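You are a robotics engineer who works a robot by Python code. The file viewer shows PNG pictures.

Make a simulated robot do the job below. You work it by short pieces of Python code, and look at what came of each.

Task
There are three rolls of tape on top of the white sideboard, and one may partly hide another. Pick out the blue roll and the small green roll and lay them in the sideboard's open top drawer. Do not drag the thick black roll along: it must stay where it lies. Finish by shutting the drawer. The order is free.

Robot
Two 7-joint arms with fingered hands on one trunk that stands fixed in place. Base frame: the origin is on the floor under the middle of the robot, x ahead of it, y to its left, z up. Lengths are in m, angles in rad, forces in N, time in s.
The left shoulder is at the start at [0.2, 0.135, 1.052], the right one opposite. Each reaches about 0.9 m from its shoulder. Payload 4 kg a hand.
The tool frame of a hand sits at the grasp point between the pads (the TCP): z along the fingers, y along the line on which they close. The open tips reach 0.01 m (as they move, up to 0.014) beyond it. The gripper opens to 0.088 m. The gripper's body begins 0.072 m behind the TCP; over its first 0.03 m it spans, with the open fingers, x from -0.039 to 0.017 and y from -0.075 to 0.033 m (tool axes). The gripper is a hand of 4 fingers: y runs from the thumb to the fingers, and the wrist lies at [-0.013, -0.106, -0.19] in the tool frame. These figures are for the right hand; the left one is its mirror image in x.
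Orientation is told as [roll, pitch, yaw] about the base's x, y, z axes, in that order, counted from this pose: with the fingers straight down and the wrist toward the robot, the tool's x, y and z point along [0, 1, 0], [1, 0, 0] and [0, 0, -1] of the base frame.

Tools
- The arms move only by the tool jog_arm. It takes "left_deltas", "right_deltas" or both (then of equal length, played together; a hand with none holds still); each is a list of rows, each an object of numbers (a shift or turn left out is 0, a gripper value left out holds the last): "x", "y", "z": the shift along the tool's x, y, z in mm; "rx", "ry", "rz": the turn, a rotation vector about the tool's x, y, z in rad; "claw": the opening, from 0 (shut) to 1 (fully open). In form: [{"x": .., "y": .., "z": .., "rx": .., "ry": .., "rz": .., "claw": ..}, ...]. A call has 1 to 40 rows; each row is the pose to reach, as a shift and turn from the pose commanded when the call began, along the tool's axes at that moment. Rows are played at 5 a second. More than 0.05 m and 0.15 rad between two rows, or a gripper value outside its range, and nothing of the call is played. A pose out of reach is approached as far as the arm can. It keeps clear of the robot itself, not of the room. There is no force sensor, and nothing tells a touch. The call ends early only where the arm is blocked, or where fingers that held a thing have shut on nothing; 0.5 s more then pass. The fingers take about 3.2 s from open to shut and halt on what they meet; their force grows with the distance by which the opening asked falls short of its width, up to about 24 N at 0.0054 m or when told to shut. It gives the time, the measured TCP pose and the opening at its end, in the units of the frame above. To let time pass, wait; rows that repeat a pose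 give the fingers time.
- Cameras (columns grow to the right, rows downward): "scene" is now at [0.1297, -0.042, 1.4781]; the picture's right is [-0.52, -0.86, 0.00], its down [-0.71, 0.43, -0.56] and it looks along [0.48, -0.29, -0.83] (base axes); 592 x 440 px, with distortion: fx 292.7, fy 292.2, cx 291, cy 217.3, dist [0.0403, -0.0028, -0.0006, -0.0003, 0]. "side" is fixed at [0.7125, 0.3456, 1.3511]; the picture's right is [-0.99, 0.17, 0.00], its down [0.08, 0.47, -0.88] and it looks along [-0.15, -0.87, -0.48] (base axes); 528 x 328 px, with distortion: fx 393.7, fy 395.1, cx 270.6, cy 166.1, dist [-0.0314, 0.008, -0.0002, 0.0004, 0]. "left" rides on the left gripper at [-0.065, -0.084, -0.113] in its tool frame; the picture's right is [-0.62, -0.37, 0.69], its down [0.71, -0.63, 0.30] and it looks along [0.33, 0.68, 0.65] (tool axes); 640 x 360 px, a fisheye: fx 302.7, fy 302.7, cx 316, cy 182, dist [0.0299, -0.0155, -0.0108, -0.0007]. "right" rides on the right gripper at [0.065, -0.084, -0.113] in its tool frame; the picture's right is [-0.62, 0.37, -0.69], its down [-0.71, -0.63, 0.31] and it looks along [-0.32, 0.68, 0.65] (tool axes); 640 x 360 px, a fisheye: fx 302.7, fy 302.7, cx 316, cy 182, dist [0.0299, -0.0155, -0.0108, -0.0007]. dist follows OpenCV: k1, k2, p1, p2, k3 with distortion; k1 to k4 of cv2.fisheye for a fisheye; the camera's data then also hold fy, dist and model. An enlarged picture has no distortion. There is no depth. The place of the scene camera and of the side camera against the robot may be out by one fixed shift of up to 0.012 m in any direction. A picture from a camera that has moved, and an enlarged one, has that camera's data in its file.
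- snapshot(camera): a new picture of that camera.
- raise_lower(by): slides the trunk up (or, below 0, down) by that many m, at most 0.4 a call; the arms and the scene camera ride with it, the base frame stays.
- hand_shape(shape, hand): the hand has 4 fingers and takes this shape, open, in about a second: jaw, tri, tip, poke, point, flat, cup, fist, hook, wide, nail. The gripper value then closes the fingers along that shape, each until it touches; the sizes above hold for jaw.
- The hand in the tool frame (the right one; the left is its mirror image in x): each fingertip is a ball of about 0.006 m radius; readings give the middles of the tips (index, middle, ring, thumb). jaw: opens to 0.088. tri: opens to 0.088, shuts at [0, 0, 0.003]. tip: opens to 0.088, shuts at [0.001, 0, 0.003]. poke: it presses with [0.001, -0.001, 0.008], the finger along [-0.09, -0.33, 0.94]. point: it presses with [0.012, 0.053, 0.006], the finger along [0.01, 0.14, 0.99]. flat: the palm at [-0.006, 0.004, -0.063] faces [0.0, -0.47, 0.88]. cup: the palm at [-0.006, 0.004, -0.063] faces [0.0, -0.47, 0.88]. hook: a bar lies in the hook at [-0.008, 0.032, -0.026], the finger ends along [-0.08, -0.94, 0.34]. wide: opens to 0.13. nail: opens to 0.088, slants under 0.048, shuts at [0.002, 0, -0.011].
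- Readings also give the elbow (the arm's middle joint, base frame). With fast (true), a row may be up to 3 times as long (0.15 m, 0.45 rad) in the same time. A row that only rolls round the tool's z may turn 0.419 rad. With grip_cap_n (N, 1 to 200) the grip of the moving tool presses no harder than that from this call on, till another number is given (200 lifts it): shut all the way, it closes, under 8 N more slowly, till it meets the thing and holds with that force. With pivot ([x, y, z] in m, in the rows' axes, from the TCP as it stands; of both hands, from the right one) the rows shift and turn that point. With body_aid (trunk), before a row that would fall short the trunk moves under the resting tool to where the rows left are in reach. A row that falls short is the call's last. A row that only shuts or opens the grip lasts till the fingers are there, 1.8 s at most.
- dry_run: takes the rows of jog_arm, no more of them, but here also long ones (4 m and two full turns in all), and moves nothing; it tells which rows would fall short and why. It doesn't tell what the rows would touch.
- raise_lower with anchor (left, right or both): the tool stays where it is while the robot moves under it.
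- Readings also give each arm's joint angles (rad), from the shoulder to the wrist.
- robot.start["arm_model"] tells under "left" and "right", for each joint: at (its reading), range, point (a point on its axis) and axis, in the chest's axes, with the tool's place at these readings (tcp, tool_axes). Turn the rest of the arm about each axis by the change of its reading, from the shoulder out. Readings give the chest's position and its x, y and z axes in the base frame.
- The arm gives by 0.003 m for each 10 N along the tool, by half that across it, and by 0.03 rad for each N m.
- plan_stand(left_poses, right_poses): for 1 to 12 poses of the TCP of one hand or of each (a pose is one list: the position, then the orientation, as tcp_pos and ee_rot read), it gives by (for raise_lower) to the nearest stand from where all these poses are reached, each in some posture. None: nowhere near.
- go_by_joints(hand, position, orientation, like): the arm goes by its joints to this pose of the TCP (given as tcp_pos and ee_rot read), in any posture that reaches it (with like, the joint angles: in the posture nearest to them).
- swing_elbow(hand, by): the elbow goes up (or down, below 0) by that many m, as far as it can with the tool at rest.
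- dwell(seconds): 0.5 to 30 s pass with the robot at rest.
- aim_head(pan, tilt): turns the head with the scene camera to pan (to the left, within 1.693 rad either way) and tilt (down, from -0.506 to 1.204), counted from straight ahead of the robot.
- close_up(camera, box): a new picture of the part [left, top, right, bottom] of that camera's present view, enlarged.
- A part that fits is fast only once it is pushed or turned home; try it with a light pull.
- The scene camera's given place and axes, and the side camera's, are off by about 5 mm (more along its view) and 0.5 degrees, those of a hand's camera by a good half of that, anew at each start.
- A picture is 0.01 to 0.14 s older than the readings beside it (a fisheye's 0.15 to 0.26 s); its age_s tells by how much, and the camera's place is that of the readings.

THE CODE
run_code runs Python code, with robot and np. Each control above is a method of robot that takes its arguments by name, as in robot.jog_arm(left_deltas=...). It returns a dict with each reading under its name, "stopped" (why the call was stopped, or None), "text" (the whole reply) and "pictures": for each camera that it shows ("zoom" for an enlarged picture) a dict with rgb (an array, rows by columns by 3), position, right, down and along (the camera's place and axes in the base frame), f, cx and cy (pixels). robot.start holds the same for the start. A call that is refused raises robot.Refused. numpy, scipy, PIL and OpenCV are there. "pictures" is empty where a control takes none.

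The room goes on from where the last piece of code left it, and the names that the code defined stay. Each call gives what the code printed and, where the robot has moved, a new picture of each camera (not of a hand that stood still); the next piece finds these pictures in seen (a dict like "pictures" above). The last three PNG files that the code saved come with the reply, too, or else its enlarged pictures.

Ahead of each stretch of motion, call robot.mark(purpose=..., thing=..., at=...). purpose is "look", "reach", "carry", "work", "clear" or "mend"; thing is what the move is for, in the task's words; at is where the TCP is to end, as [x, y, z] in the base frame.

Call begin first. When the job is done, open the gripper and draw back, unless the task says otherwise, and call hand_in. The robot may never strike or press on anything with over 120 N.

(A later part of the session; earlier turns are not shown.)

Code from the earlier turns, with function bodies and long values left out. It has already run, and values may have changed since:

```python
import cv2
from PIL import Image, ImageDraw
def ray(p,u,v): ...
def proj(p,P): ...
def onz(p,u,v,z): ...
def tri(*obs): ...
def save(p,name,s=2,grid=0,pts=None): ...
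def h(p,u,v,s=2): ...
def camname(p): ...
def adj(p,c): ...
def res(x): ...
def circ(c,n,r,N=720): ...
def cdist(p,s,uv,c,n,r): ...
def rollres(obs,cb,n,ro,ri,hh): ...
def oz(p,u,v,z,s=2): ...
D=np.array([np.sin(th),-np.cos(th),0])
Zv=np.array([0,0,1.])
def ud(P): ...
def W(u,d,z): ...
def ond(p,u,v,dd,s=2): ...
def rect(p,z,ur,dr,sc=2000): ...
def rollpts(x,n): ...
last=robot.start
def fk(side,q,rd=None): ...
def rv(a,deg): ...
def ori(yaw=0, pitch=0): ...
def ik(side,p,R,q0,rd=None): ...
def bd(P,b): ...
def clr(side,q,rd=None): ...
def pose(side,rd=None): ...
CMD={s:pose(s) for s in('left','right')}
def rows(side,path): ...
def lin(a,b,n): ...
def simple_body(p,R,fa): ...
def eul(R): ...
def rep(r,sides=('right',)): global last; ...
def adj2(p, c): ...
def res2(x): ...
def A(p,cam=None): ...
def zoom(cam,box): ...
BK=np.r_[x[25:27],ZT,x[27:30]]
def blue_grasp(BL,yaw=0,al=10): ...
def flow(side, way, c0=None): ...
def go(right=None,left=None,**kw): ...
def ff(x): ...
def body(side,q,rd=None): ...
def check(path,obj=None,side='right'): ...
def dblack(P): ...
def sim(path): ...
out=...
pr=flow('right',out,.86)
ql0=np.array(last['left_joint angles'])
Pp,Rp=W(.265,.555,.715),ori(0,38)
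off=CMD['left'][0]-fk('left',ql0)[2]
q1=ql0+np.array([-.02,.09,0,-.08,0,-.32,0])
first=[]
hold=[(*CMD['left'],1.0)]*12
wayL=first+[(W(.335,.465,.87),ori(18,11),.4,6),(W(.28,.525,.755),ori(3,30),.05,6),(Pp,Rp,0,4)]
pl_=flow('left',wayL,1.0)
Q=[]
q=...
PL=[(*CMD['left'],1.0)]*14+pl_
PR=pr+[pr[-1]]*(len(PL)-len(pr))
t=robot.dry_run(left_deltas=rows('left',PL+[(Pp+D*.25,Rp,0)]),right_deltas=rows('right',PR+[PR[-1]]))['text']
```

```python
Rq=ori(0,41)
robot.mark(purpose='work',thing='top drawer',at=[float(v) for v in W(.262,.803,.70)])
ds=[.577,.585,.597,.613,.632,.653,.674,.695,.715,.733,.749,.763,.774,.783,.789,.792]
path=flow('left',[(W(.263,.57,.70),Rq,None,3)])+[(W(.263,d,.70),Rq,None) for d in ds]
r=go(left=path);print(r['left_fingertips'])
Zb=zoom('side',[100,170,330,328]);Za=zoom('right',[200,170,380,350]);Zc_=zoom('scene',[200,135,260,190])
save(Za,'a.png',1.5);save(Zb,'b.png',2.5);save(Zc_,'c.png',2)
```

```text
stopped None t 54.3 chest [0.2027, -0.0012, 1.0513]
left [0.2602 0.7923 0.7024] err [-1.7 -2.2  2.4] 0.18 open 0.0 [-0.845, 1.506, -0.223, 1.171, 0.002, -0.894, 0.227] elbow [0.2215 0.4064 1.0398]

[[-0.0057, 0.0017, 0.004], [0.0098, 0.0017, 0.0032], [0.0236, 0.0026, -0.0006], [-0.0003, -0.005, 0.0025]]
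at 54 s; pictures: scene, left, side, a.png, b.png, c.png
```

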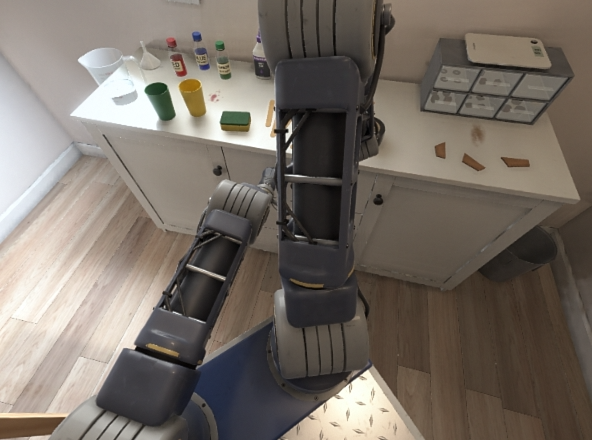

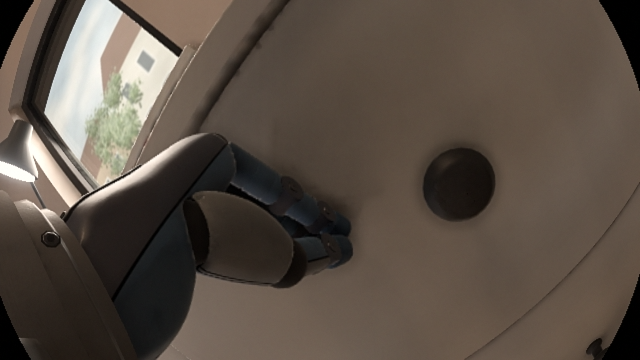

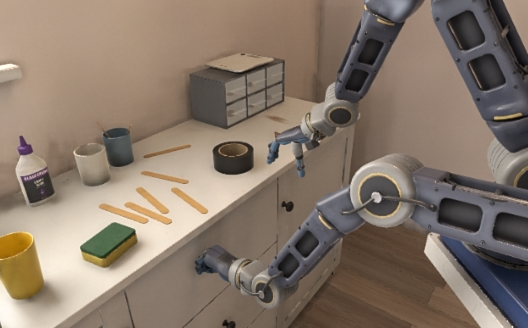

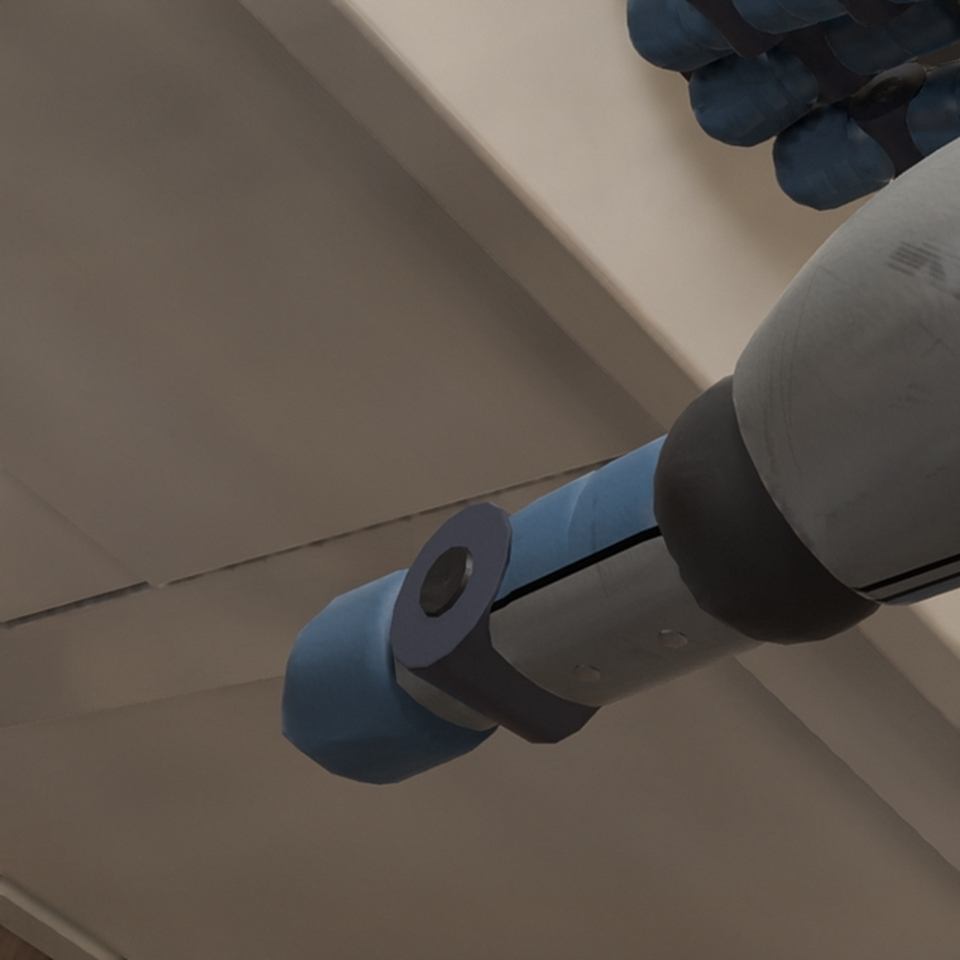

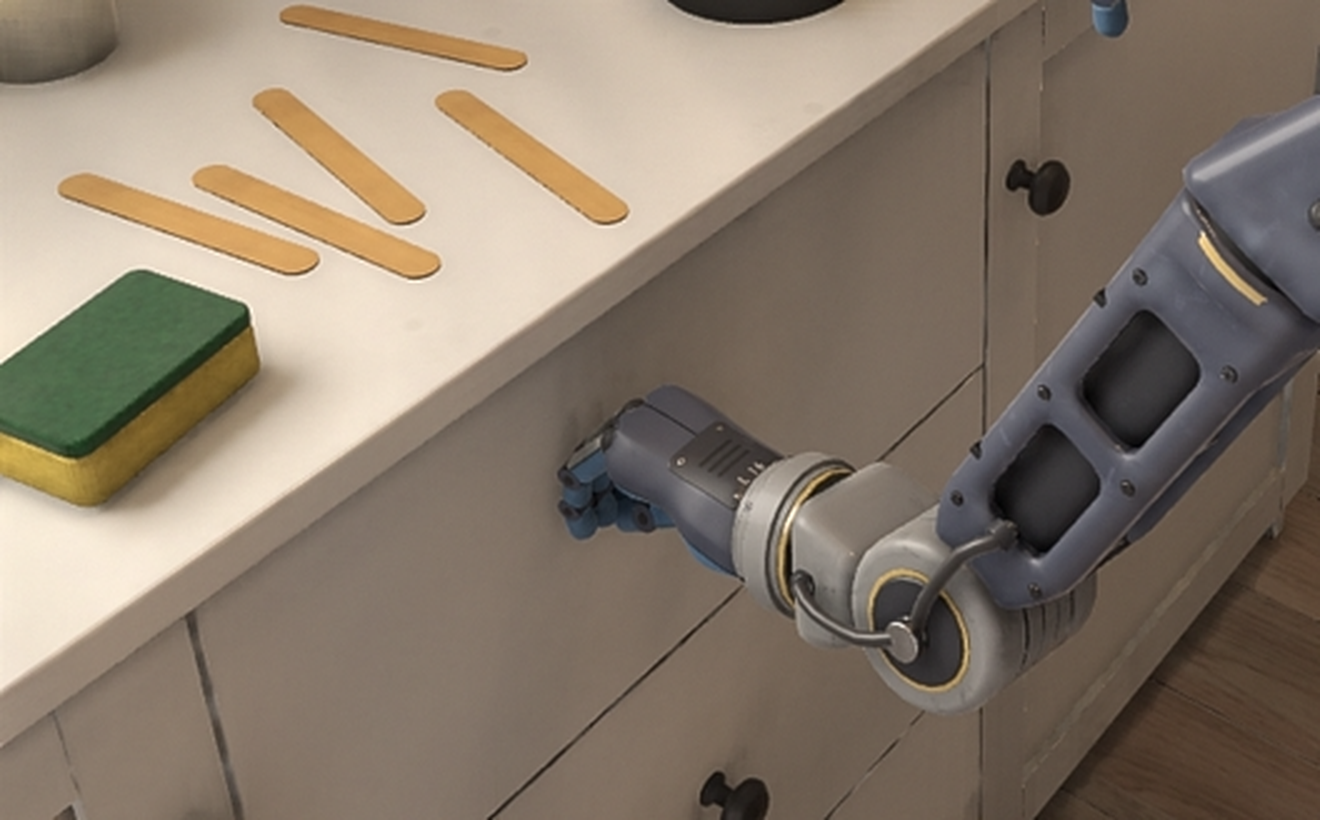

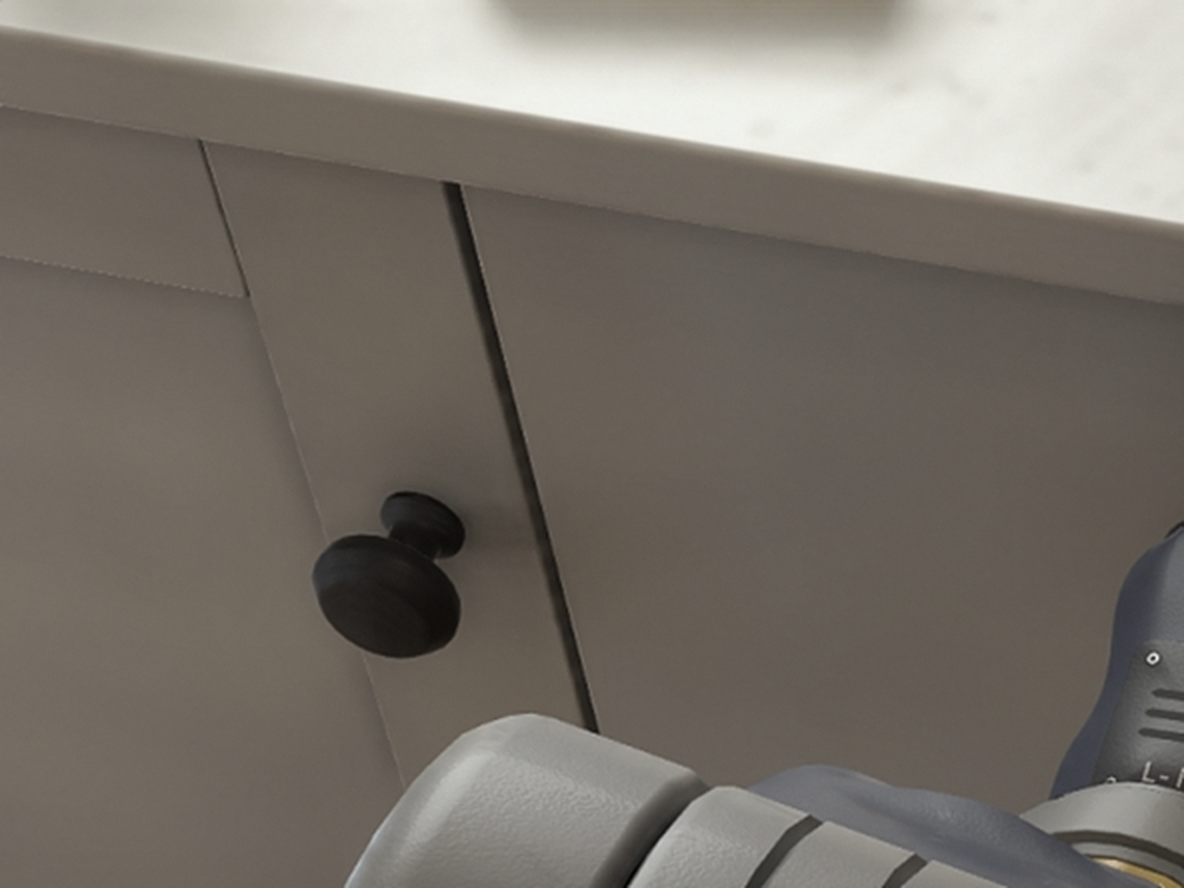

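```python
Zb=zoom('side',[232,208,312,258]);Za=zoom('right',[190,240,270,320]);Zk=zoom('right',[20,60,180,220]);Zl=zoom('left',[410,135,510,235])
save(Zb,'a.png',2);save(Za,'b.png',1.5)
ia=Zk['rgb'].copy();ib=Zl['rgb'].copy()
for im,z in((ia,Zk),(ib,Zl)):
    for u,v in proj(A(z),circ(W(.2,.7892,.678),D,.0165,30)): cv2.circle(im,(int(round(u)),int(round(v))),1,(255,0,0),-1)
Image.fromarray(np.hstack([ia,ib])).save('c.png')
```

```text
at 54 s; pictures: a.png, b.png, c.png
```

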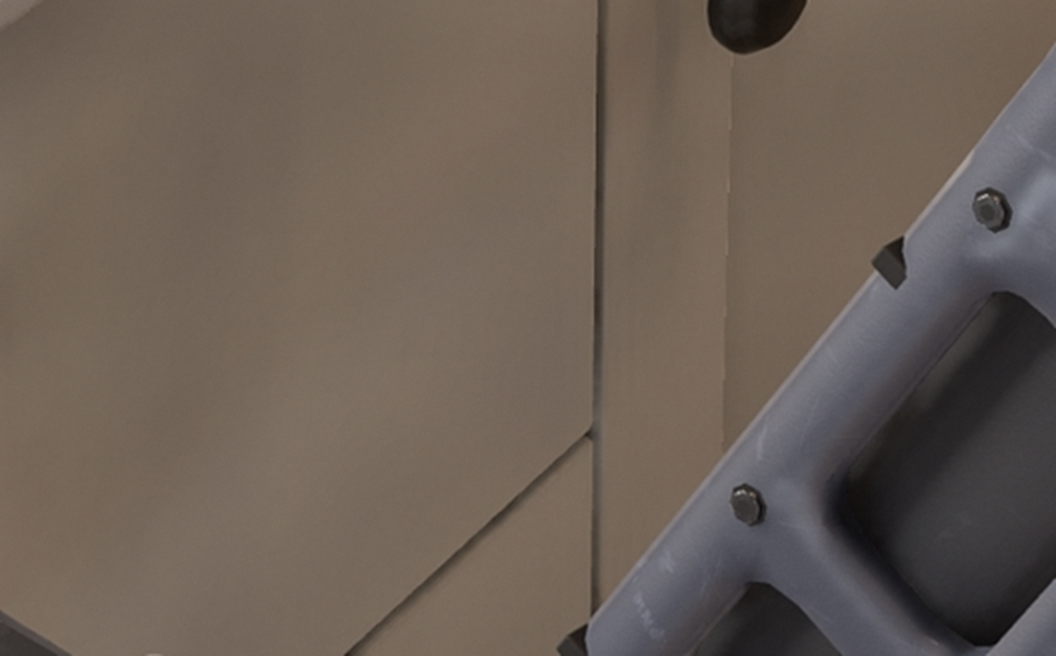

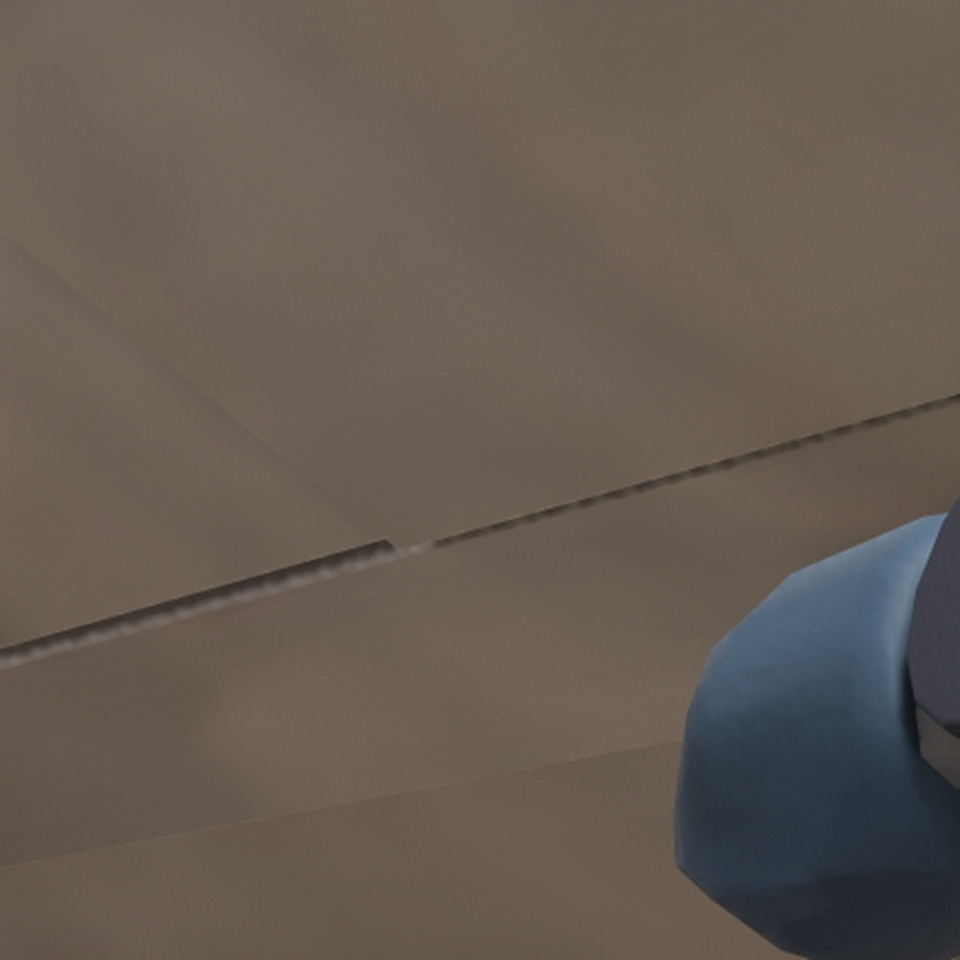

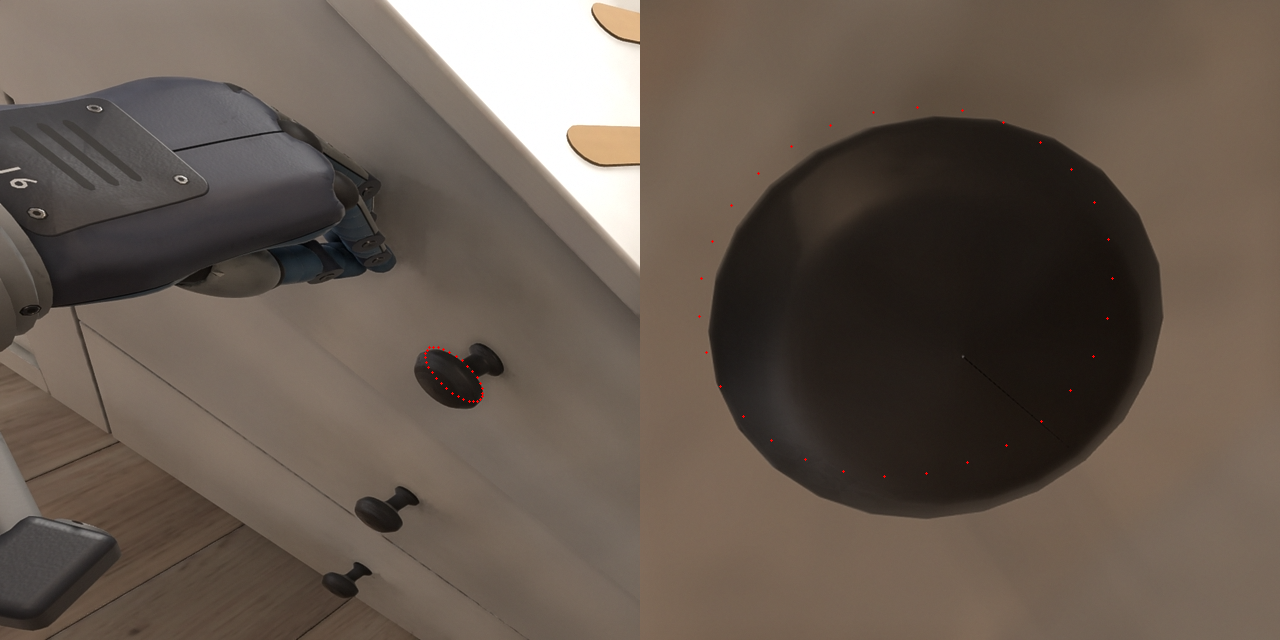

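```python
r=go(left=[(W(.263,d,.70),Rq,None) for d in(.794,.796)]);print(r['left_fingertips'])
Zb=zoom('side',[232,208,312,258]);Za=zoom('right',[190,240,270,320]);Zk=zoom('right',[20,60,180,220]);Zl=zoom('left',[410,135,510,235])
save(Zb,'a.png',2);save(Za,'b.png',1.5)
Image.fromarray(np.hstack([Zk['rgb'],Zl['rgb']])).save('c.png')
```

```text
stopped None t 55.1 chest [0.2027, -0.0012, 1.0513]
left [0.2612 0.7963 0.7021] err [-1.1 -1.5  2.1] 0.18 open 0.0 [-0.843, 1.513, -0.222, 1.15, 0.002, -0.88, 0.227] elbow [0.2231 0.4055 1.0364]

[[-0.0057, 0.0017, 0.004], [0.0098, 0.0017, 0.0032], [0.0236, 0.0026, -0.0006], [-0.0003, -0.005, 0.0025]]
at 55 s; pictures: scene, side, a.png, b.png, c.png
```

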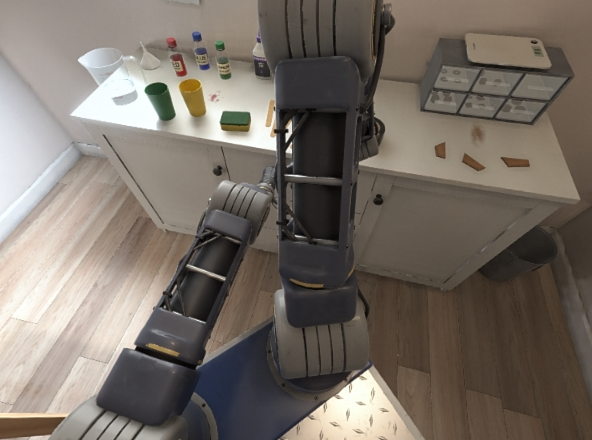

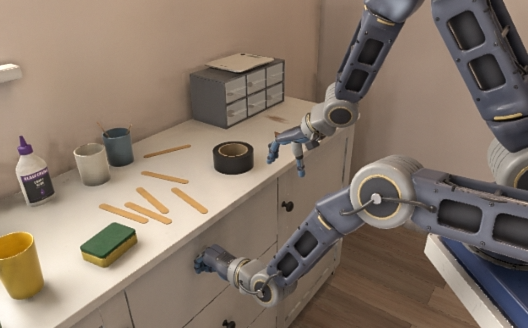

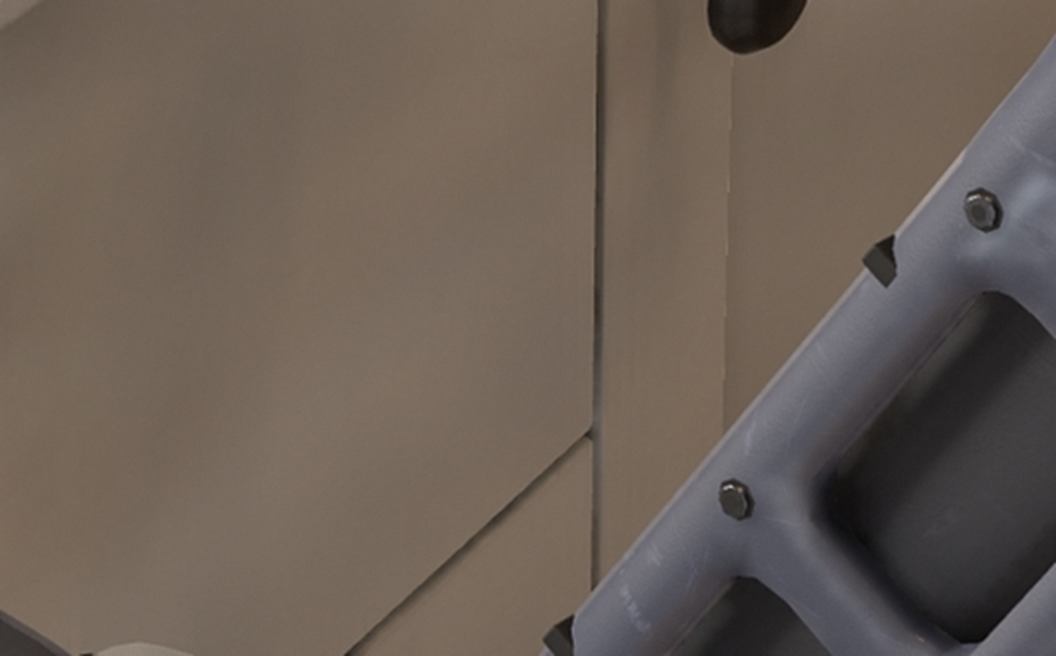

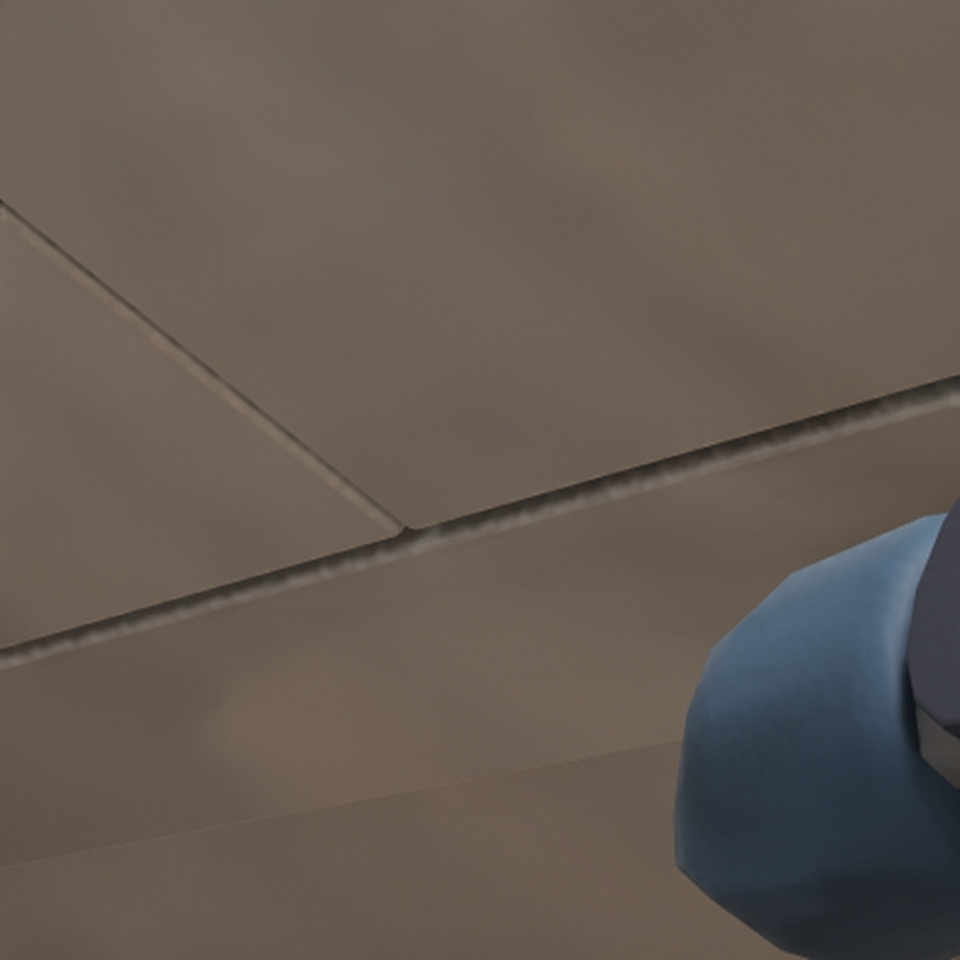

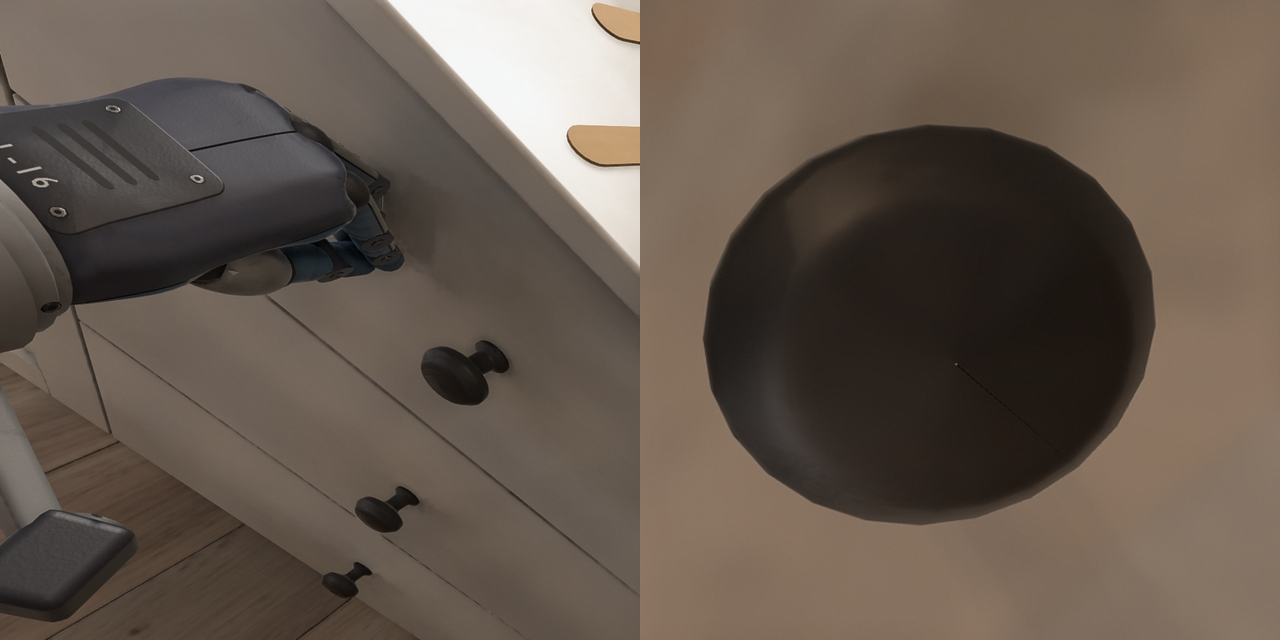

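```python
pe=W(.275,.66,.735)
robot.mark(purpose='clear',thing='top drawer',at=[float(v) for v in pe])
r=go(left=flow('left',[(W(.264,.762,.703),Rq,0.03,3),(pe,ori(0,30),1.0,8)],0.0))
Za=zoom('right',[190,240,270,320]);Zb=zoom('side',[0,100,370,328]);Zk=zoom('side',[200,120,290,185])
save(Za,'a.png',1);save(Zb,'b.png',2.5);save(Zk,'c.png',2,pts=proj(A(Zk),rollpts(BK,Zv)))
```

```text
stopped None t 57.8 chest [0.2017, -0.0002, 1.0499]
left [0.2746 0.6609 0.7374] err [ 0.4 -0.9  2.4] 0.3 open 0.0864 [-0.874, 1.185, -0.25, 1.833, -0.103, -1.047, 0.265] elbow [0.2126 0.393  1.1534]
at 58 s; pictures: scene, left, side, a.png, b.png, c.png
```

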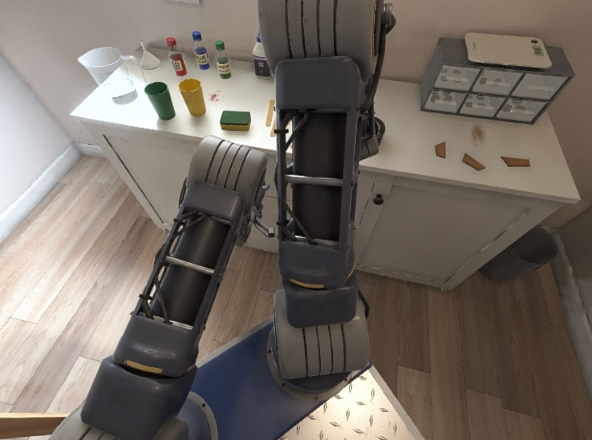

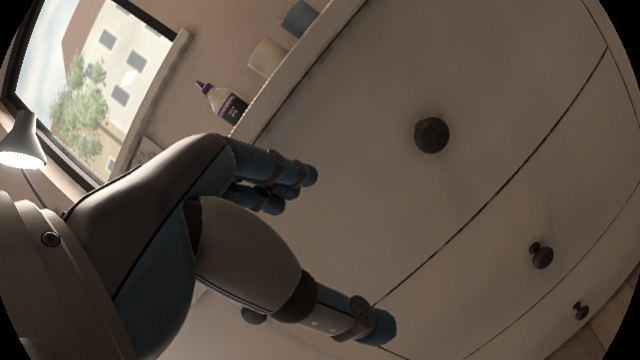

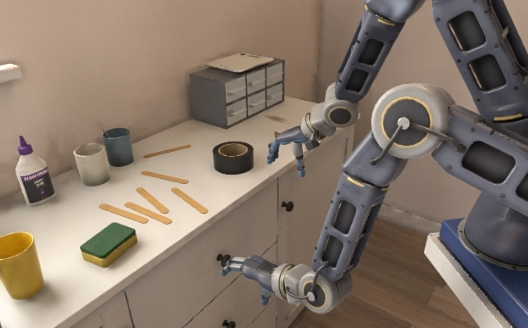

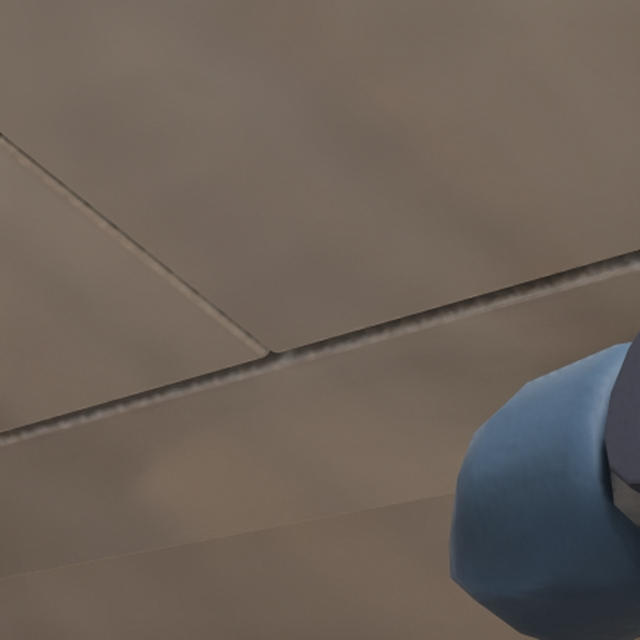

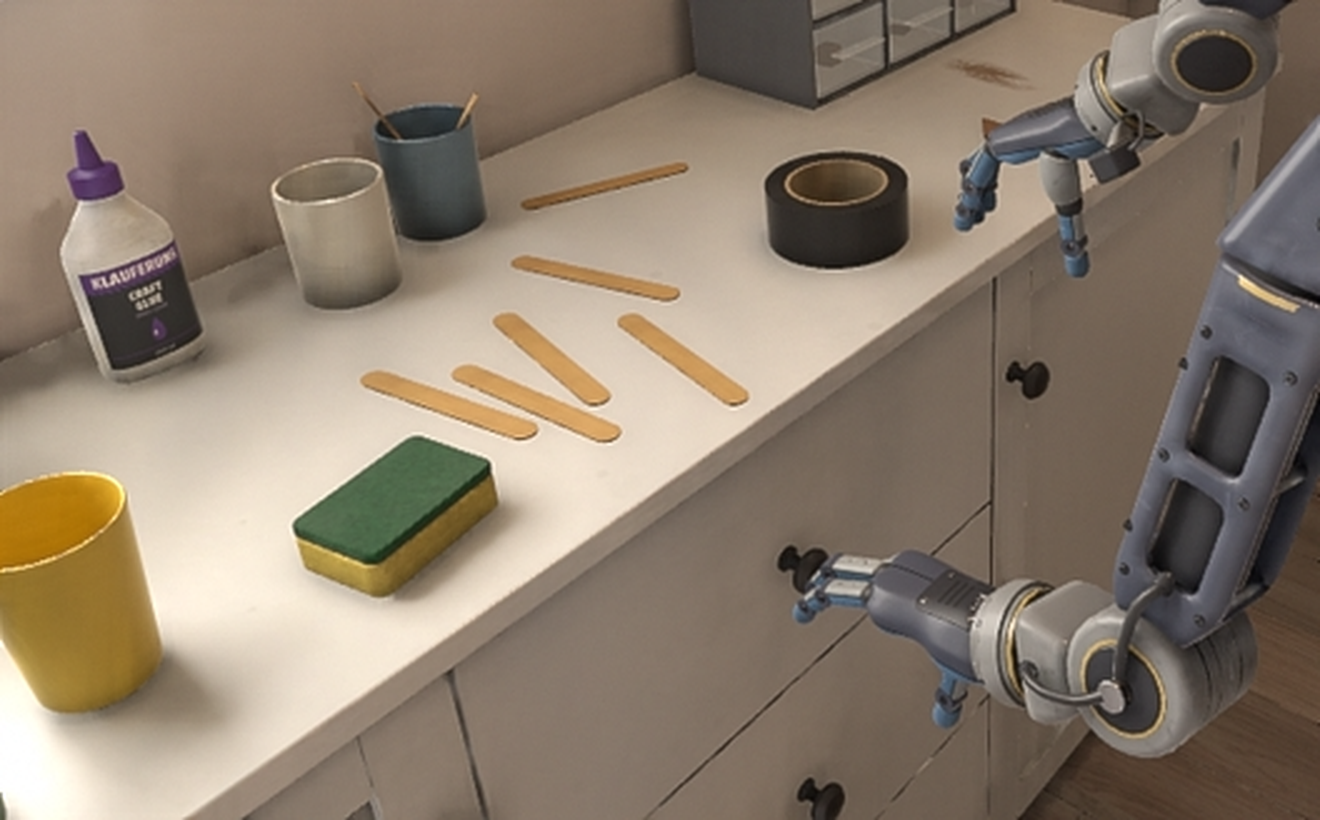

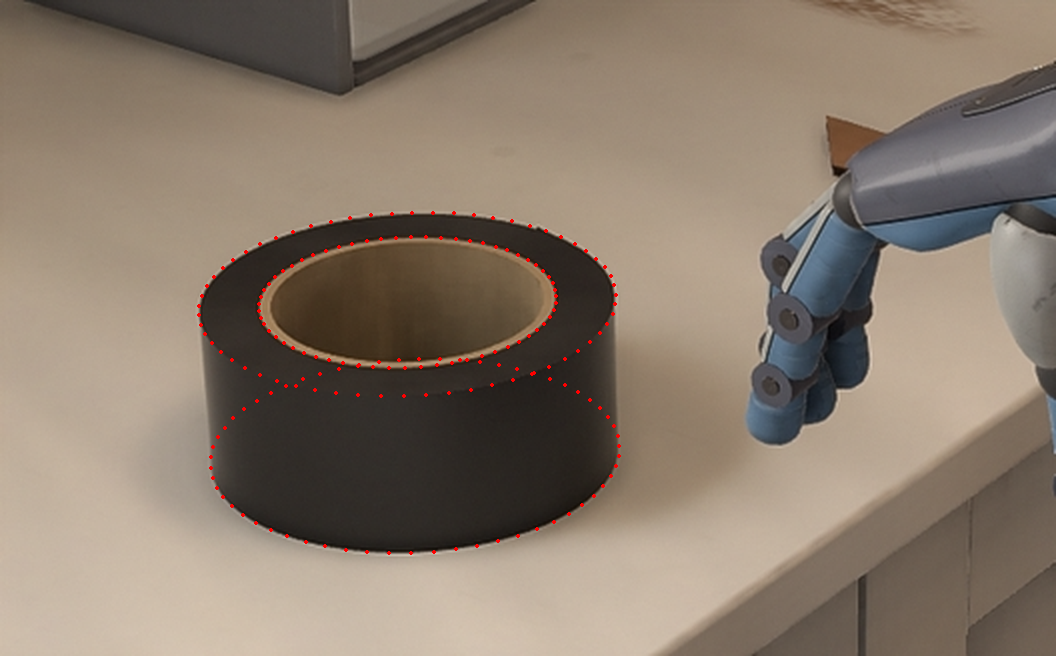

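Request:
hand_in()

```text
Handed in.
```

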